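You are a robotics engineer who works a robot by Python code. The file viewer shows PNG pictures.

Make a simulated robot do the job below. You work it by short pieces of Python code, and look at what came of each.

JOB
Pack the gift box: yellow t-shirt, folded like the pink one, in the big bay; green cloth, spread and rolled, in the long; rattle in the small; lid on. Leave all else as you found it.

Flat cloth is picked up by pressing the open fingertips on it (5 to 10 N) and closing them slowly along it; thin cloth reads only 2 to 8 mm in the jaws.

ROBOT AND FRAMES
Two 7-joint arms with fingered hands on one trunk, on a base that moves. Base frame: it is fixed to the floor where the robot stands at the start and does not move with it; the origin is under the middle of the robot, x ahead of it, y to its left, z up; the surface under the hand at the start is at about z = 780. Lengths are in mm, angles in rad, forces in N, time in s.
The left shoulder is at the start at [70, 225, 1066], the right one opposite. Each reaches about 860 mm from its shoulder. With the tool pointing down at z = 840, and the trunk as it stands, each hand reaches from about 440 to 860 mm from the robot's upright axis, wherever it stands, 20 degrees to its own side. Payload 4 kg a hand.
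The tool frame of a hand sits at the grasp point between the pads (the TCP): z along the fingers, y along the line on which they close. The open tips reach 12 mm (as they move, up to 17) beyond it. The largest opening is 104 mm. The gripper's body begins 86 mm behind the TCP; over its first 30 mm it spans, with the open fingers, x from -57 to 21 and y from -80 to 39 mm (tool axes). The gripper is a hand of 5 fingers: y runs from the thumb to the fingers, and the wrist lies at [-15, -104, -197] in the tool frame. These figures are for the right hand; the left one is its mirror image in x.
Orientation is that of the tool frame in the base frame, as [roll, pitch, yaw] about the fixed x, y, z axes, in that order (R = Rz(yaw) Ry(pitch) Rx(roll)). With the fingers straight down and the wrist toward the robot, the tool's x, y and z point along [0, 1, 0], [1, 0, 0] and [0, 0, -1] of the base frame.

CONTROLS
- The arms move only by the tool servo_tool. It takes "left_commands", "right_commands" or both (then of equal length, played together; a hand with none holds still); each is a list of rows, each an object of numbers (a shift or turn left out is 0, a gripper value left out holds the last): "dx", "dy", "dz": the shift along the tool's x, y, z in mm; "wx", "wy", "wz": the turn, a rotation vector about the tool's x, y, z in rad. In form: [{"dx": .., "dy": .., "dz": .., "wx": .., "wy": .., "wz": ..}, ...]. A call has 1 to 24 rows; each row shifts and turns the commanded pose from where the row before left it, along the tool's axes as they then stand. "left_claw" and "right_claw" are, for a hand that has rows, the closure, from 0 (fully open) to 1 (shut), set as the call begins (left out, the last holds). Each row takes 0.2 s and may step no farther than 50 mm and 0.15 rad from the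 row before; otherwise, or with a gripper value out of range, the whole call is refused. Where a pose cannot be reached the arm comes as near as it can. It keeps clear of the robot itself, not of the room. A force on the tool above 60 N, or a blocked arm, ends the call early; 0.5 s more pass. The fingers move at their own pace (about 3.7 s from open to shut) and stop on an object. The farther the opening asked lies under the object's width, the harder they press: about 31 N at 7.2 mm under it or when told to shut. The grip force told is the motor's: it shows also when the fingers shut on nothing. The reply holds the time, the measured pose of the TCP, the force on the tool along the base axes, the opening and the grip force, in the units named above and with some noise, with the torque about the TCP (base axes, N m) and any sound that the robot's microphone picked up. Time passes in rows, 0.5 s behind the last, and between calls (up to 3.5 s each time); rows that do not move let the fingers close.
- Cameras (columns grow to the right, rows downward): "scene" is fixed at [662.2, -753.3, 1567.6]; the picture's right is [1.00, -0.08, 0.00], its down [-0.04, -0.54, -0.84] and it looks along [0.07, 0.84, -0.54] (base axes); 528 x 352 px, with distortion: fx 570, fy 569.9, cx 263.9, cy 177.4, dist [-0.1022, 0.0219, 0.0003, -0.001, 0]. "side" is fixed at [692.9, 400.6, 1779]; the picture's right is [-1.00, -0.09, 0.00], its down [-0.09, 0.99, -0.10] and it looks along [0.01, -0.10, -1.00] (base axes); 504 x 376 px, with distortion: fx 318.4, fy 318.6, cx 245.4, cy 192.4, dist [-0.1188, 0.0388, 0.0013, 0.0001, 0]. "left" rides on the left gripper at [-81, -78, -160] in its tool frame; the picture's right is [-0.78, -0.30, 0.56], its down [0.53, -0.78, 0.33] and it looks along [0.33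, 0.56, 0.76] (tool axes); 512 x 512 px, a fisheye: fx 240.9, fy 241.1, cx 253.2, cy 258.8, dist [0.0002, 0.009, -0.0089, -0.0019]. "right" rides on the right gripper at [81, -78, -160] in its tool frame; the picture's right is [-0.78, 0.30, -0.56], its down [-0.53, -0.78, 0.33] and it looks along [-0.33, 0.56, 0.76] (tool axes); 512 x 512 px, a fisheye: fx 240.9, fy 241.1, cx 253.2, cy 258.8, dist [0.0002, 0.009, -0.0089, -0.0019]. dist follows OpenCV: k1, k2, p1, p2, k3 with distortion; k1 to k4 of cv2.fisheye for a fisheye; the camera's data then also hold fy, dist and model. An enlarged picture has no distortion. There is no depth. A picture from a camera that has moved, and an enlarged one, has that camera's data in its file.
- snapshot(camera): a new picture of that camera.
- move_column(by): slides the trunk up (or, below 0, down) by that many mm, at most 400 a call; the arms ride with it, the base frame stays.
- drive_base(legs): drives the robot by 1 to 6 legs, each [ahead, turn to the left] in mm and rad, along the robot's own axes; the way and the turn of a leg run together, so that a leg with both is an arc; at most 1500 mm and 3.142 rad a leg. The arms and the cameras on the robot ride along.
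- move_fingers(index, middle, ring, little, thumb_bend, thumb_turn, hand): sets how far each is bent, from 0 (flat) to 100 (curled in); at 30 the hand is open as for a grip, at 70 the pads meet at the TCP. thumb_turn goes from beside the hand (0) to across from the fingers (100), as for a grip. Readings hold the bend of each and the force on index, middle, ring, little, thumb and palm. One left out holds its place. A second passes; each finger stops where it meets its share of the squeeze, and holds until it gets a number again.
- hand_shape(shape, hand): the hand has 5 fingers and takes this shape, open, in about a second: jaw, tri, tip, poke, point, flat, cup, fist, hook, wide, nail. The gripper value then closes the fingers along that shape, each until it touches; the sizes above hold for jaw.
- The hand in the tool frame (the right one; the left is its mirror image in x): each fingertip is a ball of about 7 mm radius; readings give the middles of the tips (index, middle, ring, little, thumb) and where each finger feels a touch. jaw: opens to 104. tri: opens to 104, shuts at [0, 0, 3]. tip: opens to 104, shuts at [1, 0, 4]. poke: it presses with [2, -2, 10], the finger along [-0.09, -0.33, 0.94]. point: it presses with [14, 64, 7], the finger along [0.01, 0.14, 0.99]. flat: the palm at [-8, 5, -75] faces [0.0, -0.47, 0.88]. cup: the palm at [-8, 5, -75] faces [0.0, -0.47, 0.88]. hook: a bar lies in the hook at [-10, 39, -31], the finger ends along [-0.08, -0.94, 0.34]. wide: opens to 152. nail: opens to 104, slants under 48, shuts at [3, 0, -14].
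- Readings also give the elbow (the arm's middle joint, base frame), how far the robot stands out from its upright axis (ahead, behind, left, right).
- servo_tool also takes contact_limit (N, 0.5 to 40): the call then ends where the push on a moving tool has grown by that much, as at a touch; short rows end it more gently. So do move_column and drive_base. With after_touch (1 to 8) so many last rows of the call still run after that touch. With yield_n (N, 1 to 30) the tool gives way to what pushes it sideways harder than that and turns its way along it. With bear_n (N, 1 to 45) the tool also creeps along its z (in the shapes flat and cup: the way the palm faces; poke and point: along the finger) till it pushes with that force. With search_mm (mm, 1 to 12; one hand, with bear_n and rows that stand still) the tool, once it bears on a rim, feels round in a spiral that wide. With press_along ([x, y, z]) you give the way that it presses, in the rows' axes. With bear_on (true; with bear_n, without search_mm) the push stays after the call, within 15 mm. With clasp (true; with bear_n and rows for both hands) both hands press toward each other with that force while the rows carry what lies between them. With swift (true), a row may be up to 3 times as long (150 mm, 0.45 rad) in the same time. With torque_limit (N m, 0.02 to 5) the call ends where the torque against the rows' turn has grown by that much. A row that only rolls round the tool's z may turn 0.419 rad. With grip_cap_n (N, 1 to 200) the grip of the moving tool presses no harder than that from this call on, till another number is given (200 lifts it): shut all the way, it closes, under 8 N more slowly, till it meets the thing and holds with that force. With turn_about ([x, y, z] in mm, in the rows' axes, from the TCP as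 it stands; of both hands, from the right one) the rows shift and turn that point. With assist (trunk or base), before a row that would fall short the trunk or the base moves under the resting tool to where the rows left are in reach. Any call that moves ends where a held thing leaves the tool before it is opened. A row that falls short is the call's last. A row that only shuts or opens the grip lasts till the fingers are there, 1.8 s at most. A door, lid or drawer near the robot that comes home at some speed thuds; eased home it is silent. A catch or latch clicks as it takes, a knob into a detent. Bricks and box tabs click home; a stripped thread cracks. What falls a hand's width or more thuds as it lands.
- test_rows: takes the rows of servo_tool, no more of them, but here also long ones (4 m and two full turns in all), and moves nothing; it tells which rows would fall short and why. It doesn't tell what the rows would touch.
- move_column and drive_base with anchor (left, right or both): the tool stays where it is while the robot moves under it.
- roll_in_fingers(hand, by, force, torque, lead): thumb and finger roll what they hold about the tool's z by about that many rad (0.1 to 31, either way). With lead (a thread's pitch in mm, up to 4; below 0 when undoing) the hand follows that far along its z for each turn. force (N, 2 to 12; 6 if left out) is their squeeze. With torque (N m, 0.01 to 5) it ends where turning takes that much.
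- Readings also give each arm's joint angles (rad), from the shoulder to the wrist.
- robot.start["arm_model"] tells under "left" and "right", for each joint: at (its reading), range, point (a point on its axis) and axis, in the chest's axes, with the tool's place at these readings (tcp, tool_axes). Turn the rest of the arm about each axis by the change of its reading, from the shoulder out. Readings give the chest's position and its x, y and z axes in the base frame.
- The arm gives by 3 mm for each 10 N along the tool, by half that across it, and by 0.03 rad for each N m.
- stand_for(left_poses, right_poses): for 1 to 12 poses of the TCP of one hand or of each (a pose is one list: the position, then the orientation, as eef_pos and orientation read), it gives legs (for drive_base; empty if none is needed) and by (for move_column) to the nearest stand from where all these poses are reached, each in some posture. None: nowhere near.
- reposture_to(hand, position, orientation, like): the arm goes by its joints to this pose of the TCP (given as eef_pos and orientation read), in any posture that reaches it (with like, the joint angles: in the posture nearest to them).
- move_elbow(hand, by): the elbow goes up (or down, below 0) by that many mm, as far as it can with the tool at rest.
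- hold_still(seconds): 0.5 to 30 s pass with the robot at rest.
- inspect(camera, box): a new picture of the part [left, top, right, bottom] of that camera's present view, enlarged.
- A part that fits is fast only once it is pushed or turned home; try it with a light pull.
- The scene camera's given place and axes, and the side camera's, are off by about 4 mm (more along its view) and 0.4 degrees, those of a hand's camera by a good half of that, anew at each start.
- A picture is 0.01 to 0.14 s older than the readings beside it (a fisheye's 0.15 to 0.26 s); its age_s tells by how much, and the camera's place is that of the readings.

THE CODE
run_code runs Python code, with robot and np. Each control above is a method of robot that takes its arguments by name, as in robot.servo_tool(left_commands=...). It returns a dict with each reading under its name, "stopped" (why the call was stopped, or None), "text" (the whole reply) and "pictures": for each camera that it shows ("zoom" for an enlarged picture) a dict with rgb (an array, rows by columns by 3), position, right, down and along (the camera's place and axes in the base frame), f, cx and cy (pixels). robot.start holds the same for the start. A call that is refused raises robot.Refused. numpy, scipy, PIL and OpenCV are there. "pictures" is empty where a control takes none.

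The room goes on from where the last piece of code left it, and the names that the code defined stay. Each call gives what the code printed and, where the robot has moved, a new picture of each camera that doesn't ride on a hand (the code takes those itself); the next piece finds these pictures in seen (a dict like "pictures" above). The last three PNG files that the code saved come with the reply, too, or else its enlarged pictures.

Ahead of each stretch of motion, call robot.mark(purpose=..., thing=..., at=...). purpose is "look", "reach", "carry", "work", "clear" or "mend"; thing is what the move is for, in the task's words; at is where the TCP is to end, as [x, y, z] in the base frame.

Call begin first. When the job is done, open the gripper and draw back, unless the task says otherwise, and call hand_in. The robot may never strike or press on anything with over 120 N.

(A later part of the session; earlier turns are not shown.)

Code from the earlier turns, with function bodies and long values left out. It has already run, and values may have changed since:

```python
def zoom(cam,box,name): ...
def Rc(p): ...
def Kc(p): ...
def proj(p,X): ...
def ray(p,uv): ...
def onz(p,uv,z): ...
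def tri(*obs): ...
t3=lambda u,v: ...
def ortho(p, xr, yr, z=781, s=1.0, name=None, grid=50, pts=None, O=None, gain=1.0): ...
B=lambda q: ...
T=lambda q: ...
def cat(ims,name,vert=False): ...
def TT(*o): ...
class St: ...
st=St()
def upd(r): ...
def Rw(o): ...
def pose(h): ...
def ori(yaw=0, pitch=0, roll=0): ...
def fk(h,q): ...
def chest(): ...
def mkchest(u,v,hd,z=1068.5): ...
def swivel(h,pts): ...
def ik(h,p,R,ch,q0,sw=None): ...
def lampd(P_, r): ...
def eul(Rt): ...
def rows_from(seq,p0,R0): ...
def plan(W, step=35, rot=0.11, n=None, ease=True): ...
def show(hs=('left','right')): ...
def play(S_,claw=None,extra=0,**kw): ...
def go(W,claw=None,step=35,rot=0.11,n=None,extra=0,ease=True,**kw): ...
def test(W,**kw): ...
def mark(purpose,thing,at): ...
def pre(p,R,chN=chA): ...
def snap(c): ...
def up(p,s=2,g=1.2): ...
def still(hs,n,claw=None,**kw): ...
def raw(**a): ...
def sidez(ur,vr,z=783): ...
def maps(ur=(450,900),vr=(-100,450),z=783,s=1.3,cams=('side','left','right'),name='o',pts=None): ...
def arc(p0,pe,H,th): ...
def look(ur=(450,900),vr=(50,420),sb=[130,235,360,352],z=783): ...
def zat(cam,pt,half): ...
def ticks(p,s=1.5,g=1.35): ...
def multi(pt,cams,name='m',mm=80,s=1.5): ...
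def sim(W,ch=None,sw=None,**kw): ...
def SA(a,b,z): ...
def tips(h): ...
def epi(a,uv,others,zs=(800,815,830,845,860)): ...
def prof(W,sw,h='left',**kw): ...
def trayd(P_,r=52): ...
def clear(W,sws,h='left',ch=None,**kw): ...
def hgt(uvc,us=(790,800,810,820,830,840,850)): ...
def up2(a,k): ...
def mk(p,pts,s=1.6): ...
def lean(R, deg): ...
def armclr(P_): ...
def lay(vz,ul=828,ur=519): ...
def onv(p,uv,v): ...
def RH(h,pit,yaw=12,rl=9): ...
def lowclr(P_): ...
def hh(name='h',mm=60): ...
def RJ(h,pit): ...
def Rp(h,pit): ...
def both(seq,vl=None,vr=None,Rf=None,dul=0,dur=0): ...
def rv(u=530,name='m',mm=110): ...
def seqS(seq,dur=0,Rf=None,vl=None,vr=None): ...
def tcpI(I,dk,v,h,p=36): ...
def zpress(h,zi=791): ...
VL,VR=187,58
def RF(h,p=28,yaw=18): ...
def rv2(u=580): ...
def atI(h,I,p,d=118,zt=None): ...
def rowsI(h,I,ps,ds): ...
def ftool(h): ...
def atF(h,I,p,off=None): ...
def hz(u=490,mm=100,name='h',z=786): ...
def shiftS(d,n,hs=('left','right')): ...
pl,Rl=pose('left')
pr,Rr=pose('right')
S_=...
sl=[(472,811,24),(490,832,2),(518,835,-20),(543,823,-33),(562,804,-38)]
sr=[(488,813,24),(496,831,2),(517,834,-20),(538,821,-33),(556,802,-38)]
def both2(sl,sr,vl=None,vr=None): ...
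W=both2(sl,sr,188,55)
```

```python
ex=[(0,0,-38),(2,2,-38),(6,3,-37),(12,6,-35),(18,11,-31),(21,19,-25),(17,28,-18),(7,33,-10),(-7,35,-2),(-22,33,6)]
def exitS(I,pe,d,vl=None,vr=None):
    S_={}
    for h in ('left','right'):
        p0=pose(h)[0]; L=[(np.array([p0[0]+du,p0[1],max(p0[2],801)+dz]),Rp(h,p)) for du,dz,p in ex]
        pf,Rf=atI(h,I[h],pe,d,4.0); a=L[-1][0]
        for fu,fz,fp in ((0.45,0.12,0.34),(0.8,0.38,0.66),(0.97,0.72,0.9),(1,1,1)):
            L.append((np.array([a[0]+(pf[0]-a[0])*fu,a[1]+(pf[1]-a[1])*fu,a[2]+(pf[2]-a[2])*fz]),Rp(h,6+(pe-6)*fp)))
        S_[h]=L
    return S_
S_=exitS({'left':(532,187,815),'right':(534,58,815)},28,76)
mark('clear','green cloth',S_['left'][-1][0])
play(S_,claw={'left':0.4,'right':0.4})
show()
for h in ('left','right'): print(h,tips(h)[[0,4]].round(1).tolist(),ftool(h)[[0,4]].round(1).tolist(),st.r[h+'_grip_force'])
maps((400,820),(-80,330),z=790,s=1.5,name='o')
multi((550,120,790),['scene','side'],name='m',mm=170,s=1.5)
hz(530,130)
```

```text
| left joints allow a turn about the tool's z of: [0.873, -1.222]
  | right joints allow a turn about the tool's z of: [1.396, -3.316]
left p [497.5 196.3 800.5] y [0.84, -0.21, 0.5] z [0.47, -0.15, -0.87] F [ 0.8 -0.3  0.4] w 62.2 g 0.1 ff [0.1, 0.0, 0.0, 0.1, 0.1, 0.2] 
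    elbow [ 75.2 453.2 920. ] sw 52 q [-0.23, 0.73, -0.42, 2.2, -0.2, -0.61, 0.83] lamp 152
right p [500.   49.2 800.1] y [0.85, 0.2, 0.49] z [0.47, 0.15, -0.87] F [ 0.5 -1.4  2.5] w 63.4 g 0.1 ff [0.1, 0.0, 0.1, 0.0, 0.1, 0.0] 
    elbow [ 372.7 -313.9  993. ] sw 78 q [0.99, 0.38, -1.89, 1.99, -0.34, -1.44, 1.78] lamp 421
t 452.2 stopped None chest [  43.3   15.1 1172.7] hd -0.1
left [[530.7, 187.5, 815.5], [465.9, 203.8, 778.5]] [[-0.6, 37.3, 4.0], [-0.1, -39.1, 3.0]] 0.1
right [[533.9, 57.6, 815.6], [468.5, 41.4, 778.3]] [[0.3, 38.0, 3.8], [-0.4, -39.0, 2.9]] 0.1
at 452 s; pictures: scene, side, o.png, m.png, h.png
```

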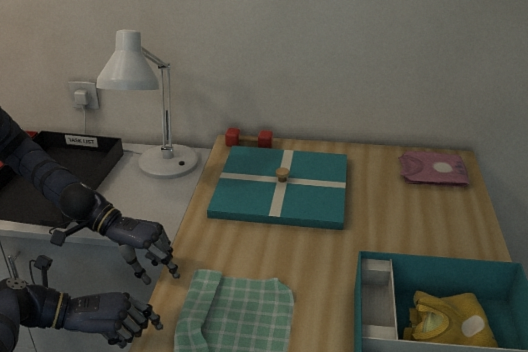

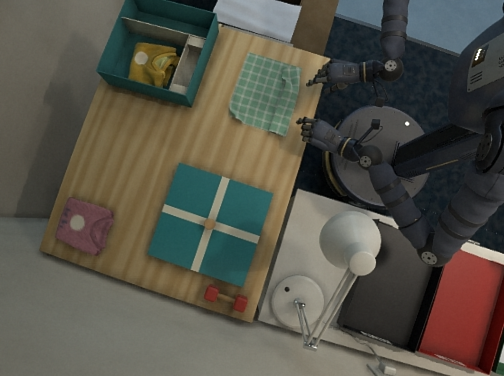

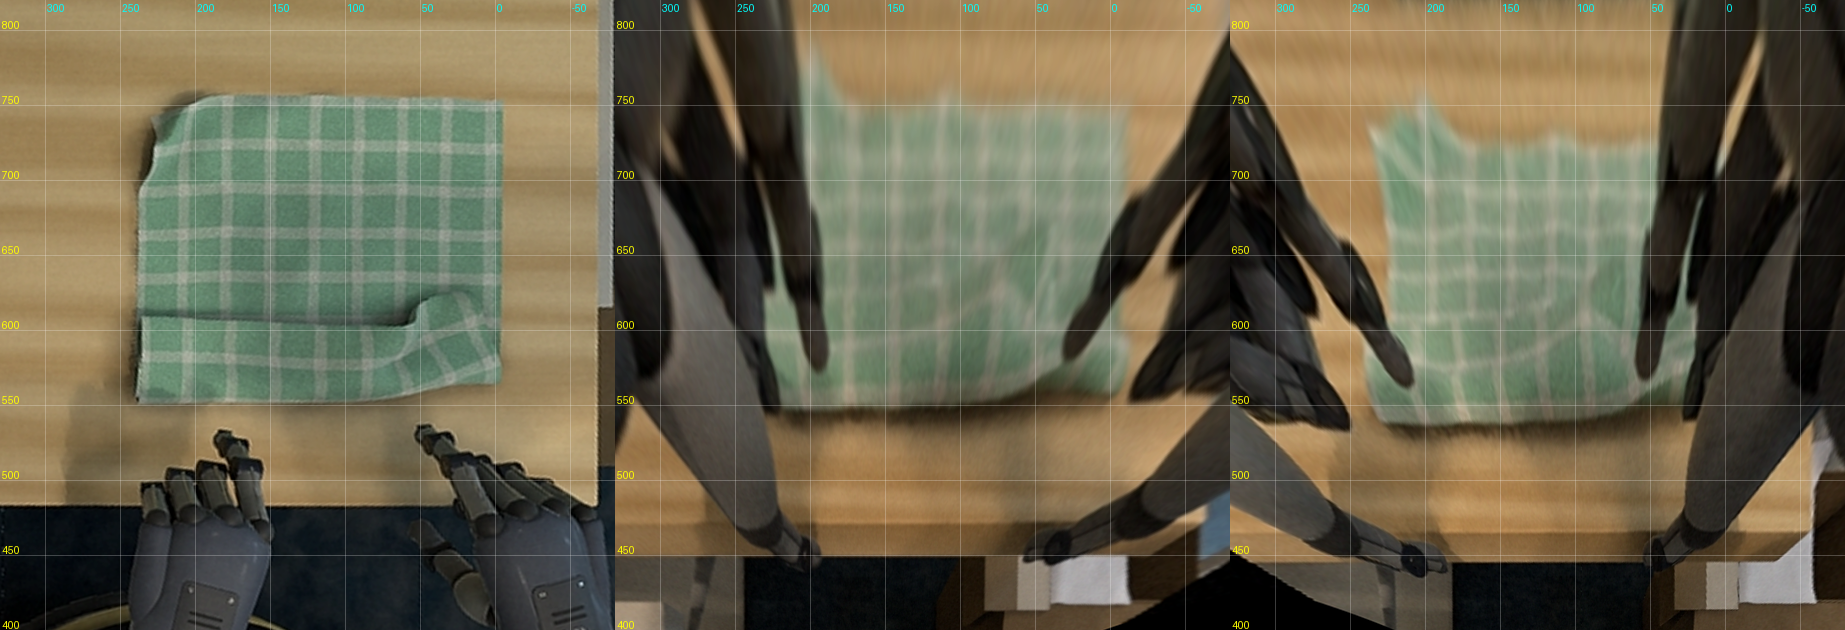

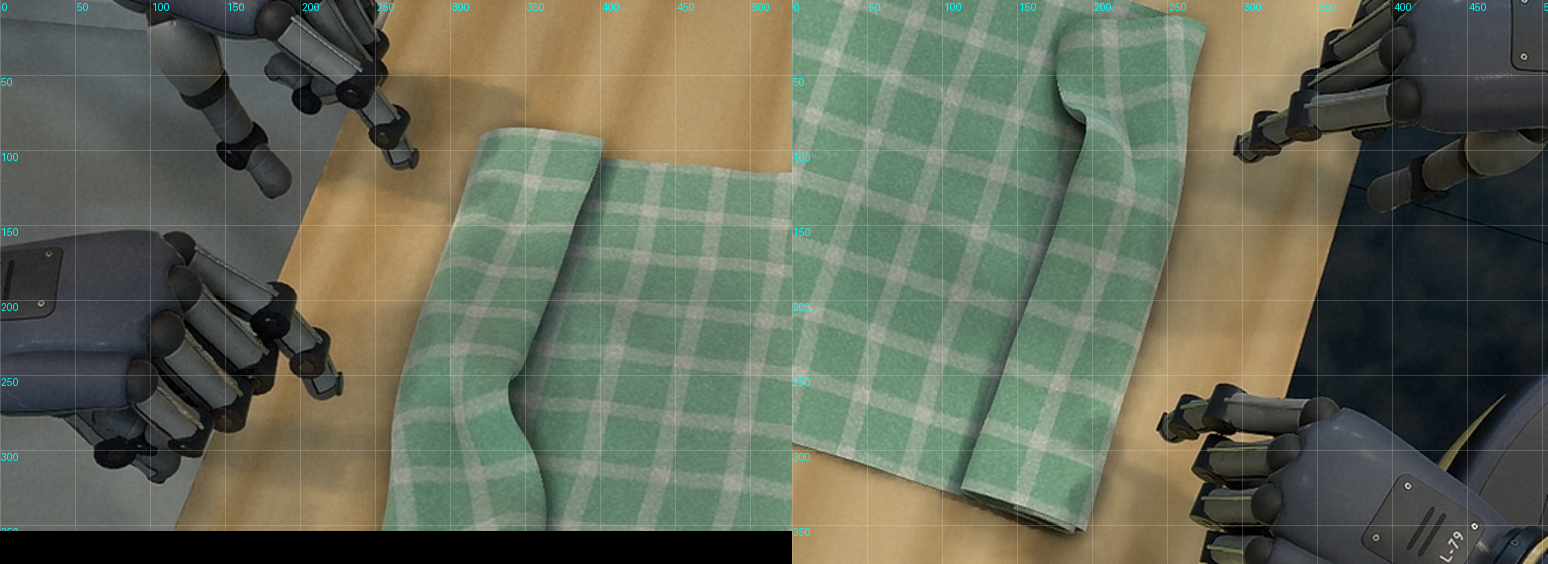

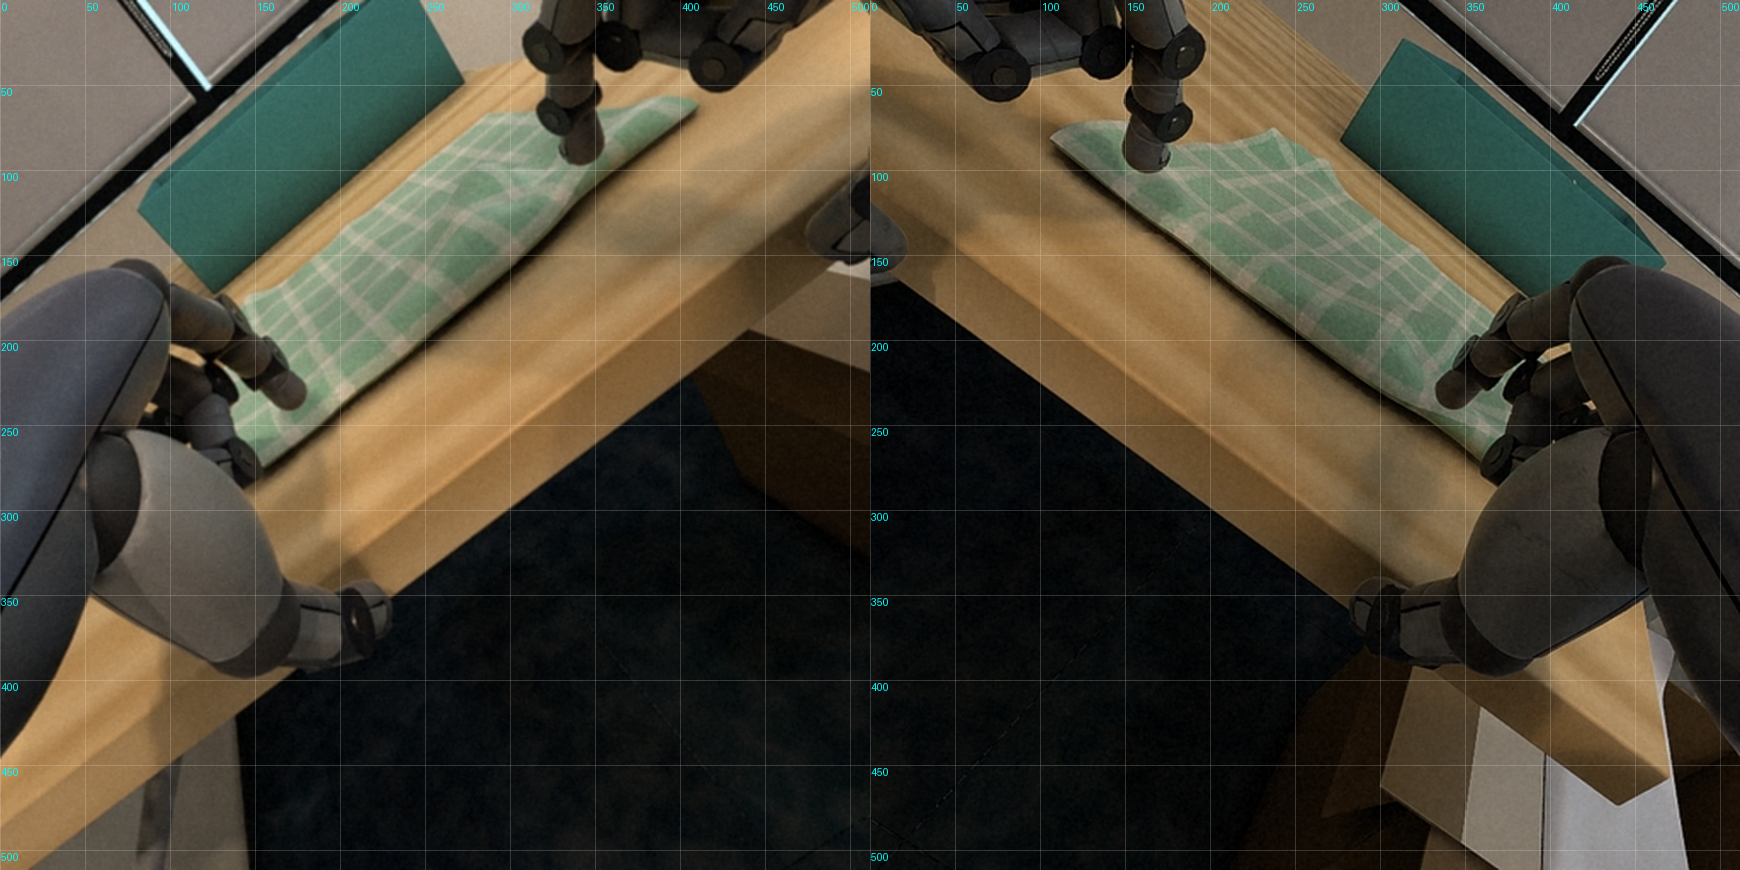

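```python
for p in (42,48,54):
    W={h:[atI(h,(510,v,800),30,76,4),atI(h,(484,v,790),p,76,4),atI(h,(483,v,790),p,18,4)] for h,v in (('left',187),('right',58))}
    print(p,test(W)['text'].split('\n')[0][:200])
    clear(W,[30,40,50]);clear(W,[50,60,70,80],h='right')
print([j['range'] for j in robot.start['arm_model']['right']['joints']] if 'joints' in robot.start['arm_model']['right'] else robot.start['arm_model']['right'].keys())
```

```text
5 rows: every row is in reach
left fingertips at the last pose, as now bent (base frame): [[530.0, 74.0, 809.0], [476.0, 111.0, 819.0], [475.0, 129.0, 824.0], [476.0, 141.0, 828.0], [479.0, 101.0, 758.0]]
right fingertips at the last pose, as now bent (base frame): [[505.0, -42.0, 809.0], [440.0, -54.0, 819.0], [434.0, -71.0, 823.0], [428.0, -82.0, 827.0], [448.0, -47.0, 758.0]]
42 every row is in reach
sw,lamp,low,-err [(30, 185.0, 55.0, -0.0), (40, 181.0, 64.0, -0.0), (50, 170.0, 63.0, -0.0)] q [-0.4, 0.67, -0.43, 2.12, -1.05, -0.4, 1.45]
sw,lamp,low,-err [(50, 418.0, 163.0, -0.0), (60, 418.0, 163.0, -0.0), (70, 418.0, 162.0, -0.0), (80, 418.0, 158.0, -0.0)] q [0.95, 0.28, -2.09, 1.92, -0.63, -1.63, 1.89]
6 rows: every row is in reach
left fingertips at the last pose, as now bent (base frame): [[528.0, 75.0, 812.0], [473.0, 112.0, 815.0], [472.0, 130.0, 819.0], [473.0, 142.0, 823.0], [483.0, 101.0, 755.0]]
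right fingertips at the last pose, as now bent (base frame): [[503.0, -42.0, 812.0], [437.0, -54.0, 815.0], [431.0, -70.0, 818.0], [425.0, -81.0, 822.0], [452.0, -47.0, 755.0]]
48 every row is in reach
sw,lamp,low,-err [(30, 186.0, 55.0, -0.0), (40, 182.0, 59.0, -0.0), (50, 171.0, 53.0, -0.0)] q [-0.41, 0.65, -0.45, 2.05, -1.49, -0.41, 1.83]
sw,lamp,low,-err [(50, 418.0, 163.0, -0.0), (60, 418.0, 163.0, -0.0), (70, 418.0, 159.0, -0.0), (80, 418.0, 154.0, -0.0)] q [0.92, 0.26, -2.13, 1.86, -0.75, -1.67, 1.9]
7 rows: every row is in reach
left fingertips at the last pose, as now bent (base frame): [[526.0, 75.0, 813.0], [471.0, 113.0, 810.0], [470.0, 131.0, 814.0], [469.0, 143.0, 817.0], [487.0, 100.0, 752.0]]
right fingertips at the last pose, as now bent (base frame): [[501.0, -41.0, 813.0], [435.0, -53.0, 810.0], [428.0, -69.0, 813.0], [422.0, -80.0, 816.0], [456.0, -48.0, 752.0]]
54 every row is in reach
sw,lamp,low,-err [(30, 186.0, 51.0, -0.0), (40, 182.0, 49.0, -0.0), (50, 171.0, 43.0, -0.0)] q [-0.41, 0.63, -0.47, 1.98, -1.86, -0.47, 2.14]
sw,lamp,low,-err [(50, 418.0, 164.0, -0.0), (60, 418.0, 164.0, -0.0), (70, 418.0, 157.0, -0.0), (80, 418.0, 150.0, -0.0)] q [0.89, 0.24, -2.16, 1.79, -0.86, -1.71, 1.91]
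dict_keys(['at', 'range', 'point', 'axis', 'slides', 'tcp', 'tool_axes'])
at 452 s; pictures: scene, side
```

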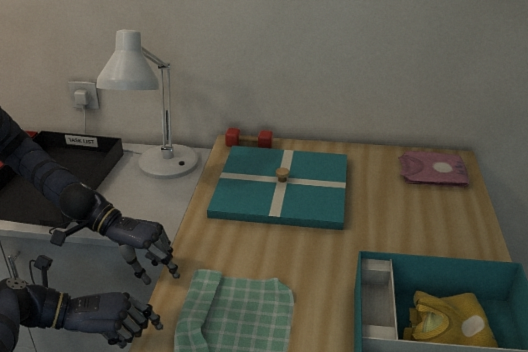

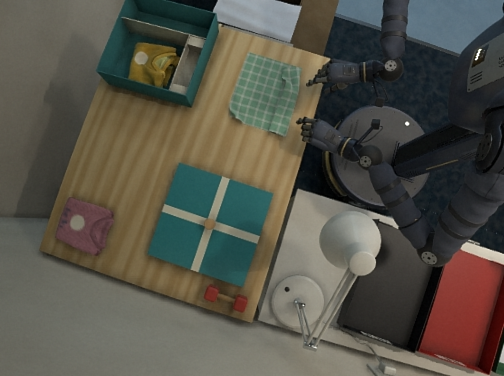

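```python
mark('reach','green cloth',(520,195,770))
upd(robot.hand_shape(shape='tri',hand='left'));upd(robot.hand_shape(shape='tri',hand='right'))
for h in ('left','right'): print(h,tips(h).round(1).tolist(),ftool(h).round(1).tolist(),st.r[h+'_grip_force'])
hz(530,130)
```

```text
left [[545.5, 175.3, 826.1], [551.7, 191.8, 826.5], [471.8, 230.5, 844.8], [470.8, 242.4, 849.5], [449.1, 208.1, 770.0]] [[-9.1, 57.2, 3.4], [8.4, 59.3, 3.5], [25.1, -7.1, -55.9], [36.2, -8.1, -62.2], [-0.0, -58.6, 1.8]] 0.1
right [[547.9, 68.9, 825.2], [550.0, 51.7, 823.0], [474.4, 16.0, 843.9], [472.3, 2.7, 848.8], [450.6, 37.0, 769.1]] [[8.1, 56.8, 3.7], [-9.1, 54.0, 4.0], [-24.0, -6.8, -55.3], [-36.2, -8.8, -62.5], [-0.4, -59.6, 1.8]] 0.0
at 455 s; pictures: scene, side, h.png
```

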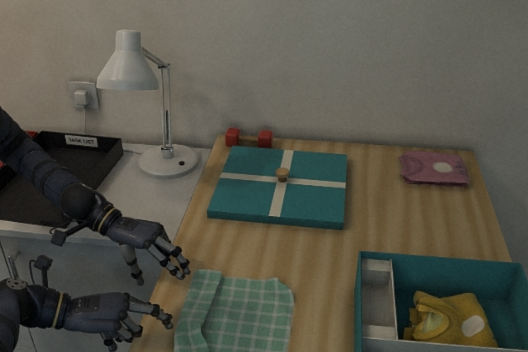

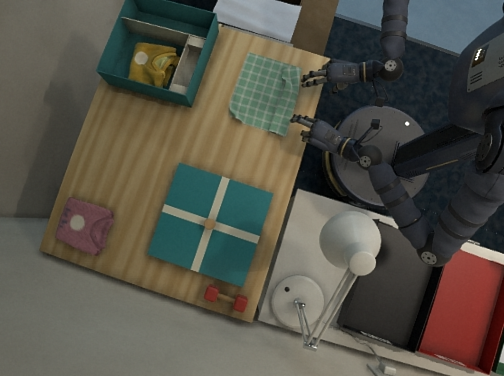

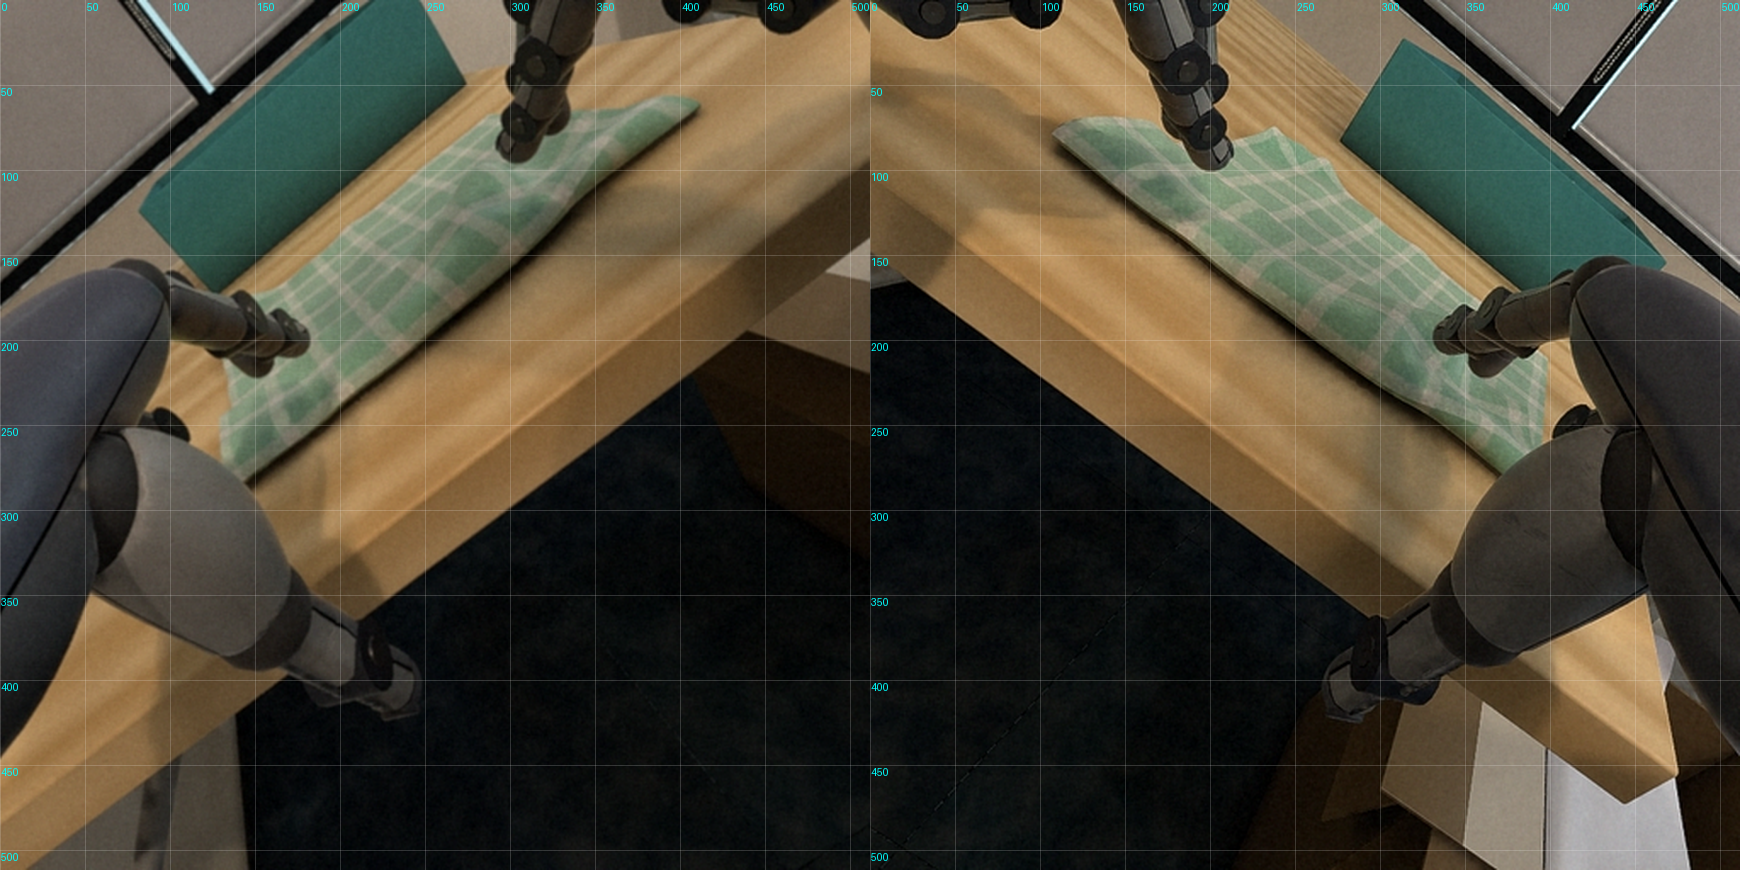

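```python
def atI(h,I,p,d=118,zt=None):
    R=Rp(h,p); zt=(3.4 if d>110 else 4.0) if zt is None else zt
    return (np.array(I,float)-R@np.array([0,d/2,zt]),R)
def fmid(h): return tips(h)[:2].mean(0)
I1={'left':(574,187),'right':(581,51)}
W={h:[atI(h,(u-4,v,812),16),atI(h,(u,v,797),14)] for h,(u,v) in I1.items()}
S_=plan(W,step=16)
for z in (792.5,790,788):
    for h,(u,v) in I1.items(): S_[h].append(atI(h,(u,v,z),14))
mark('reach','green cloth',S_['left'][-1][0])
play(S_,extra=2)
show()
for h in ('left','right'): print(h,tips(h)[[0,1,4]].round(1).tolist(),ftool(h)[[0,1,4]].round(1).tolist())
hz(560,110)
```

```text
| left joints allow a turn about the tool's z of: [0.698, -1.92]
  | right joints allow a turn about the tool's z of: [1.745, -4.014]
left p [517.7 199.9 778. ] y [0.94, -0.2, 0.28] z [0.25, -0.16, -0.96] F [-0.1  1.1  4.8] w 98.9 g 0.1 ff [0.0, 0.1, 0.0, 0.0, 0.0, 0.0] 
    elbow [141.6 472.4 936. ] sw 59 q [0.05, 0.82, -0.57, 2.1, 0.18, -0.79, 0.77] lamp 108
right p [523.9  38.3 777.6] y [0.94, 0.21, 0.28] z [0.25, 0.16, -0.96] F [ 0.7 -0.7  5. ] w 101.3 g 0.1 ff [0.0, 0.0, 0.0, 0.1, 0.0, 0.0] 
    elbow [ 379.7 -327.7 1014. ] sw 82 q [1.06, 0.42, -1.81, 1.92, 0.0, -1.22, 1.72] lamp 426
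t 457.6 stopped None chest [  42.4   14.8 1171.9] hd -0.1
left [[572.3, 177.6, 793.7], [578.1, 195.2, 790.8], [463.0, 210.3, 759.6]] [[-10.0, 60.1, 2.2], [8.7, 61.2, 3.6], [-1.2, -58.6, 2.2]]
right [[576.7, 59.2, 793.3], [583.2, 42.9, 790.9], [468.4, 25.9, 759.4]] [[8.9, 58.2, 1.3], [-8.6, 60.3, 2.6], [-0.4, -59.6, 1.8]]
at 458 s; pictures: scene, side, h.png
```

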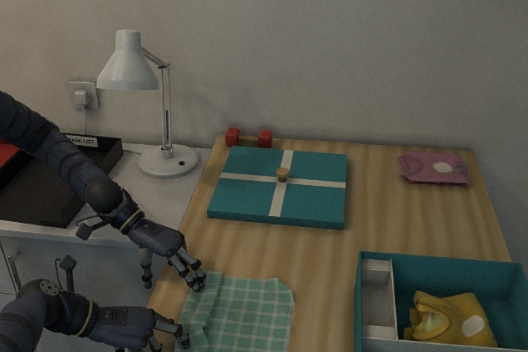

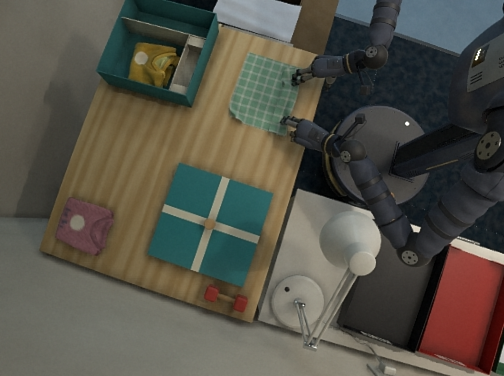

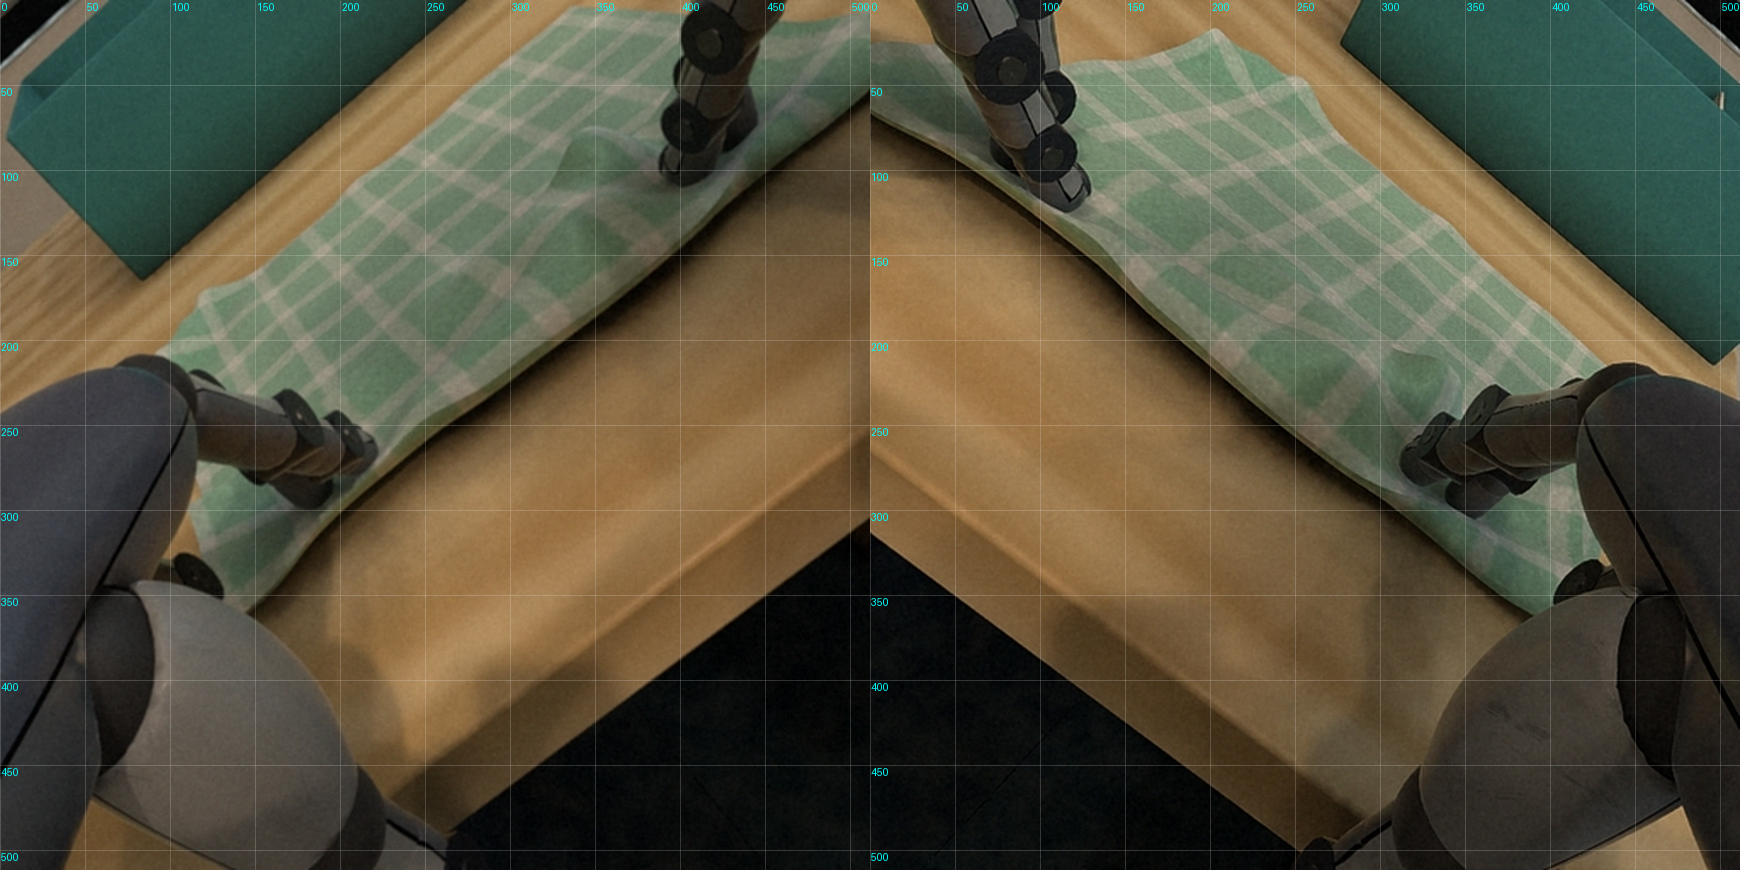

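```python
def drag(uend,p0,p1,n,dz=-0.7,vend=None):
    S_={}
    s=np.arange(1,n+1)/n;s=0.6*s+0.4*(3*s**2-2*s**3)
    for h in ('left','right'):
        I=fmid(h);off=ftool(h)[:2].mean(0);ue=uend[h] if isinstance(uend,dict) else uend
        ve=I[1] if vend is None else vend[h]
        S_[h]=[atF(h,(I[0]+(ue-I[0])*f,I[1]+(ve-I[1])*f,I[2]+dz),p0+(p1-p0)*f,off) for f in s]
    return S_
S_=drag(485,14,38,12,dz=-1.0)
mark('work','green cloth',S_['left'][-1][0])
play(S_)
show()
for h in ('left','right'): print(h,tips(h)[[0,1,4]].round(1).tolist(),ftool(h)[[0,1,4]].round(1).tolist())
maps((400,820),(-80,330),z=790,s=1.5,name='o',cams=('side',))
hz(480,110)
```

```text
| left joints allow a turn about the tool's z of: [1.047, -0.698]
  | right joints allow a turn about the tool's z of: [1.92, -2.269]
left p [437.9 199.6 756.8] y [0.75, -0.21, 0.62] z [0.6, -0.16, -0.78] F [ 2.8 -0.5  4.8] w 98.4 g 0.0 ff [0.0, 0.0, 0.0, 0.1, 0.0, 0.1] 
    elbow [-38.4 376.2 909. ] sw 38 q [-0.6, 0.44, -0.2, 2.1, -0.61, -0.16, 0.87] lamp 237
right p [439.7  38.3 756.1] y [0.75, 0.2, 0.63] z [0.61, 0.15, -0.78] F [ 4.3 -0.6  6.8] w 101.6 g 0.1 ff [0.0, 0.0, 0.0, 0.1, 0.0, 0.0] 
    elbow [ 335.4 -306.4  945. ] sw 71 q [0.81, 0.35, -2.05, 1.93, -0.72, -1.59, 1.86] lamp 470
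t 460.5 stopped None chest [  42.7   14.8 1172.2] hd -0.1
left [[480.9, 177.9, 789.8], [488.1, 195.5, 791.1], [394.7, 210.3, 718.6]] [[-9.4, 57.5, 3.5], [9.5, 60.1, 4.1], [-1.2, -58.6, 2.2]]
right [[483.7, 59.5, 790.2], [489.2, 42.0, 790.4], [396.0, 26.0, 717.3]] [[9.0, 58.8, 3.5], [-9.4, 59.5, 3.9], [-0.4, -59.6, 1.8]]
at 460 s; pictures: scene, side, o.png, h.png
```

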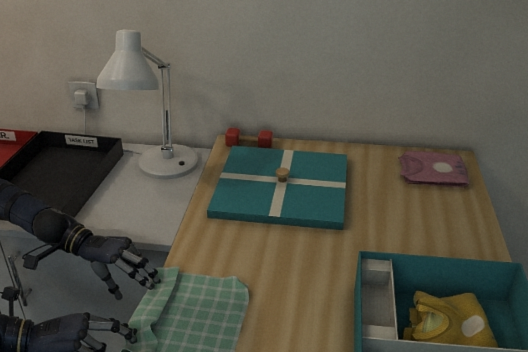

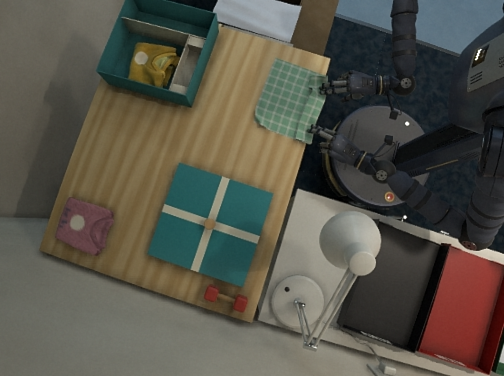

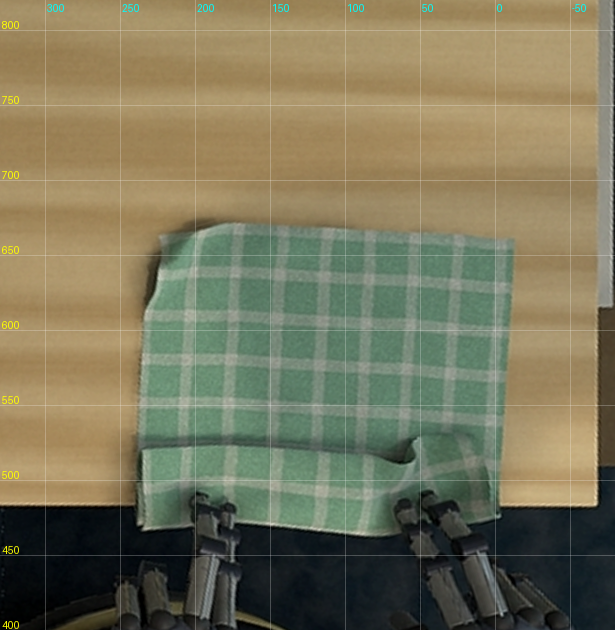

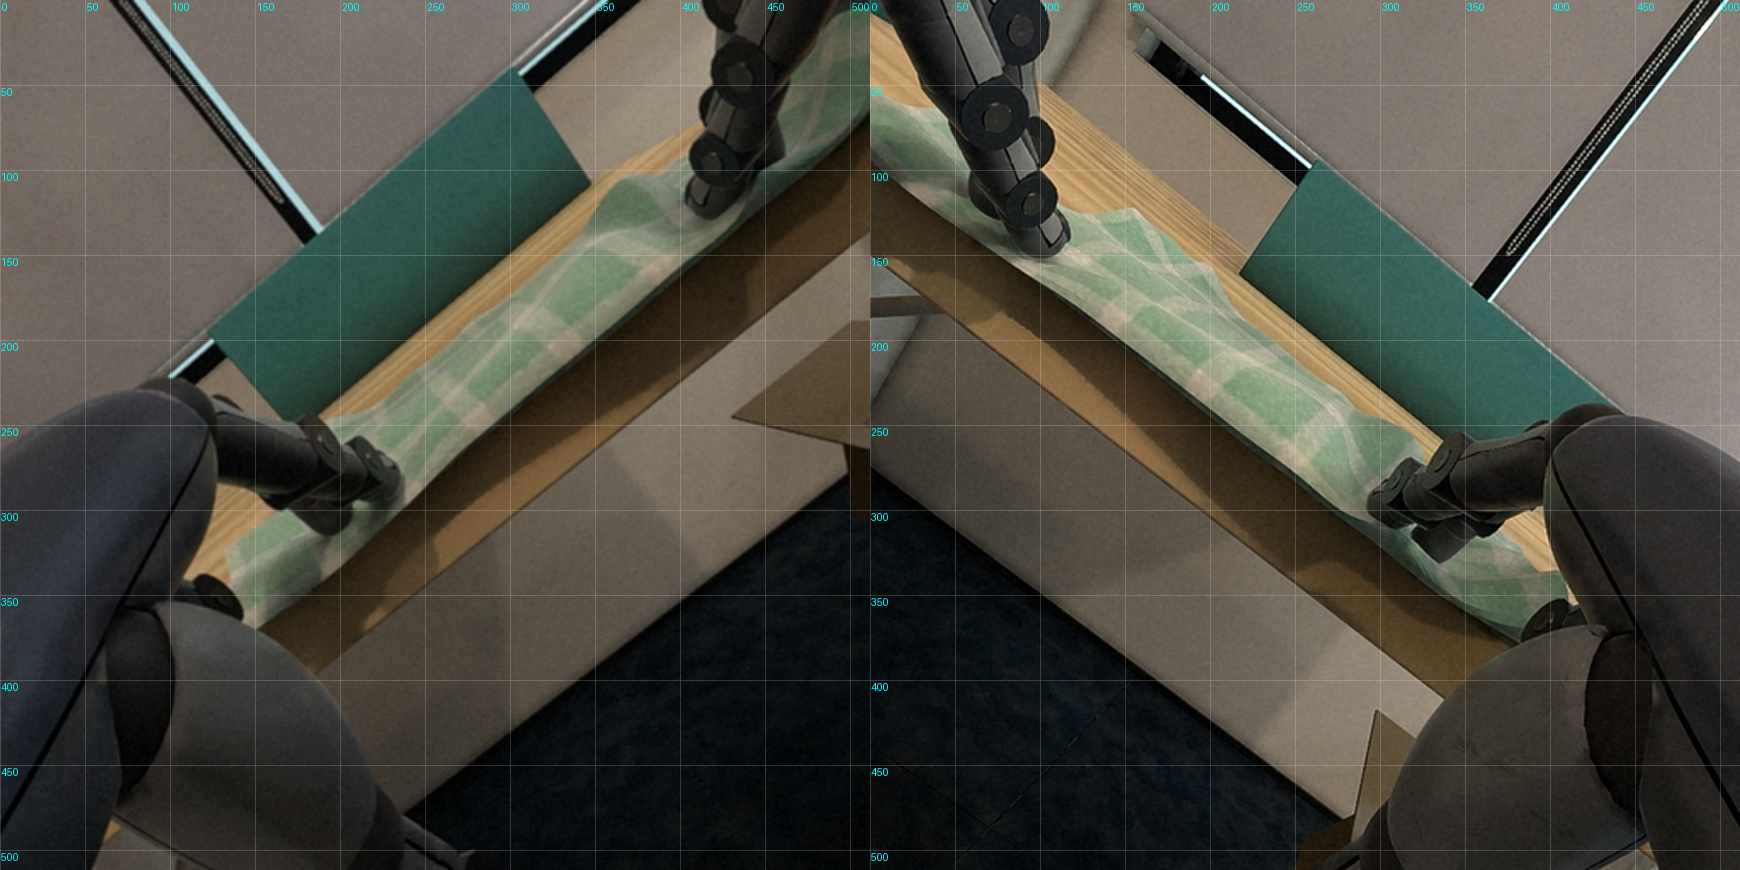

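```python
VV={'left':187,'right':51}
def pinch(uf,d0,p0=38,p1=46,cap=9,VV=VV,zf=791):
    S_={h:[atI(h,(fmid(h)[0]+du,VV[h],z),p,d0) for du,z,p in ((0.5,799,p0+1),(1.5,808,p0+3))] for h in VV}
    play(S_)
    ds=np.r_[np.arange(d0-5.6,18,-5.6),18];S_={h:[] for h in VV}
    for k,d in enumerate(ds):
        p=min(p1,p0+3+1.5*(k+1))
        du=np.interp(d,[18,25,35,45,70],[0,1,2.5,3.5,4]);z=np.interp(d,[18,25,35,45,70],[zf,zf+3,zf+8,zf+14,808])
        for h in VV:S_[h].append(atI(h,(uf[h]+du,VV[h],z),p,d))
    mark('reach','green cloth',S_['left'][-1][0])
    play(S_,claw={'left':1.0,'right':1.0},extra=3,grip_cap_n=cap)
def rep():
    for h in ('left','right'): print(h,tips(h)[[0,1,4]].round(1).tolist(),ftool(h)[[0,1,4]].round(1).tolist())
pinch({'left':484,'right':483},118)
show();rep()
maps((400,820),(-80,330),z=790,s=1.5,name='o',cams=('side',))
hz(480,100)
```

```text
| left joints allow a turn about the tool's z of: [1.047, -0.524]
  | right joints allow a turn about the tool's z of: [1.92, -2.269]
  | left joints allow a turn about the tool's z of: [1.222, -0.524]
  | right joints allow a turn about the tool's z of: [1.92, -2.443]
left p [474.  189.  791.2] y [0.65, -0.21, 0.73] z [0.71, -0.16, -0.68] F [-0.7  1.   6.6] w 0.0 g 8.5 ff [0.0, 0.0, 0.1, 0.1, 0.0, 0.0] 
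    elbow [-26.1 342.  888. ] sw 26 q [-0.52, 0.32, -0.16, 2.08, -0.67, -0.05, 0.82] lamp 236
right p [473.9  49.2 789.1] y [0.65, 0.2, 0.73] z [0.72, 0.16, -0.68] F [ 0.9 -3.2  6.3] w 0.0 g 8.8 ff [0.1, 0.0, 0.0, 0.0, 0.0, 0.0] 
    elbow [ 350.4 -295.1  956. ] sw 75 q [0.87, 0.31, -2.05, 1.88, -0.78, -1.61, 1.85] lamp 455
t 466.2 stopped None chest [  42.2   14.6 1173.2] hd -0.1
left [[475.7, 178.7, 789.0], [480.8, 194.6, 789.4], [474.2, 189.7, 786.6]] [[-9.6, 1.6, 4.3], [7.1, 1.9, 5.2], [0.5, -3.4, 3.2]]
right [[474.9, 58.5, 786.8], [484.1, 44.4, 789.5], [471.6, 48.1, 781.1]] [[8.9, 0.8, 3.7], [-7.2, 5.9, 6.3], [-0.1, -7.6, 3.6]]
at 467 s; pictures: scene, side, o.png, h.png
```

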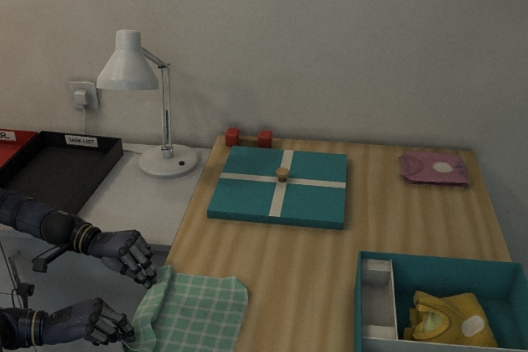

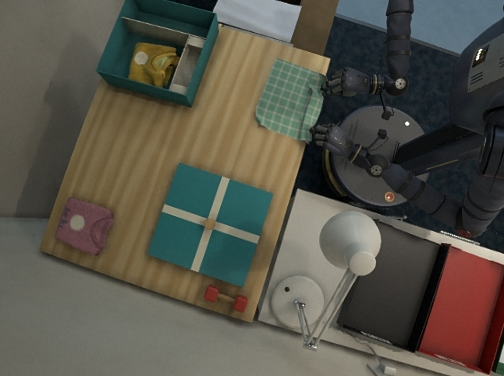

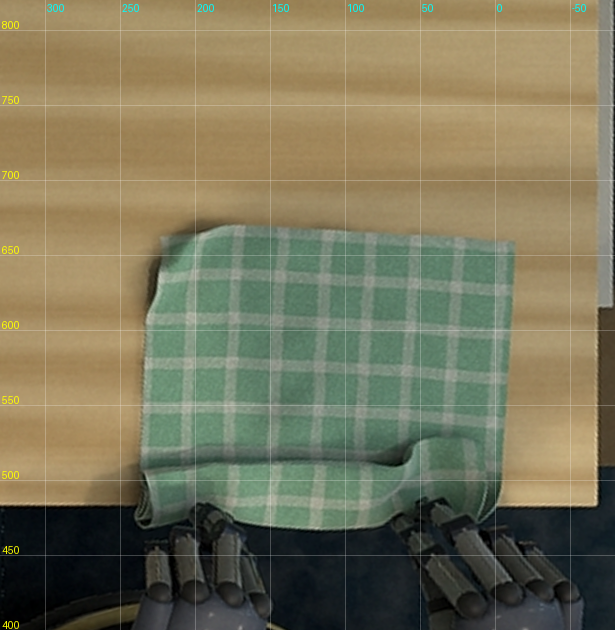

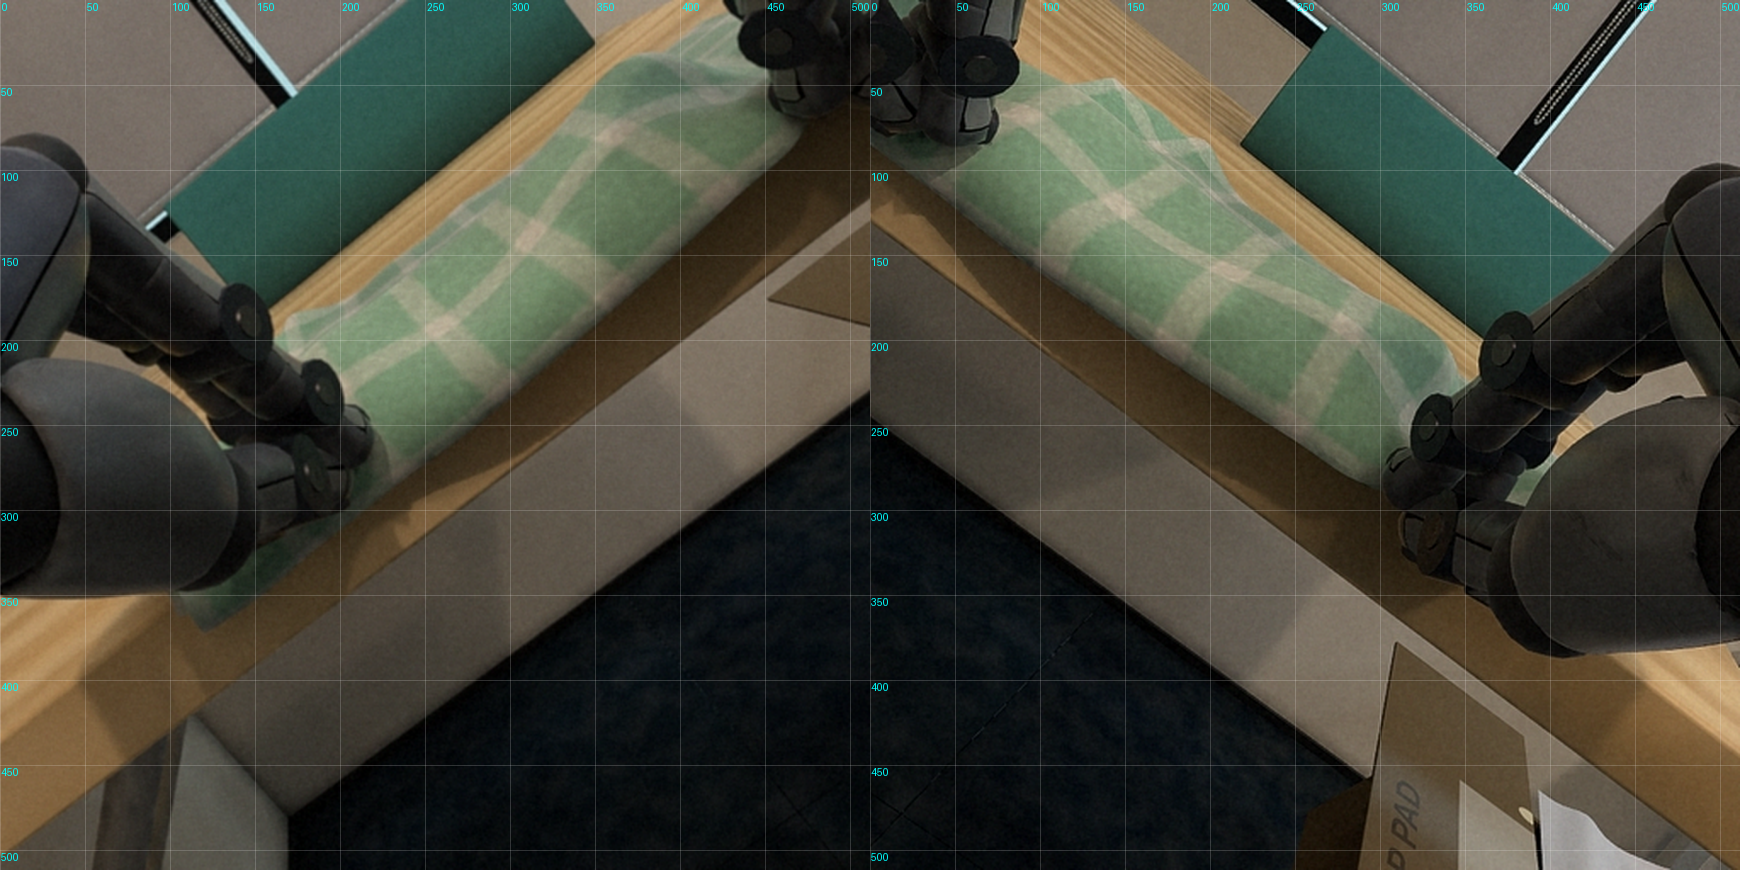

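```python
ims=[]
for c,pt,mm in (('left',(474,189,783),45),('right',(474,189,783),30),('left',(474,50,783),30),('right',(474,50,783),45)):
    ims.append(ticks(zat(c,pt,mm),0.95))
cat(ims,'h')
multi((480,120,790),['scene','side'],name='m',mm=150,s=1.7)
```

```text
at 467 s; pictures: h.png, m.png
```

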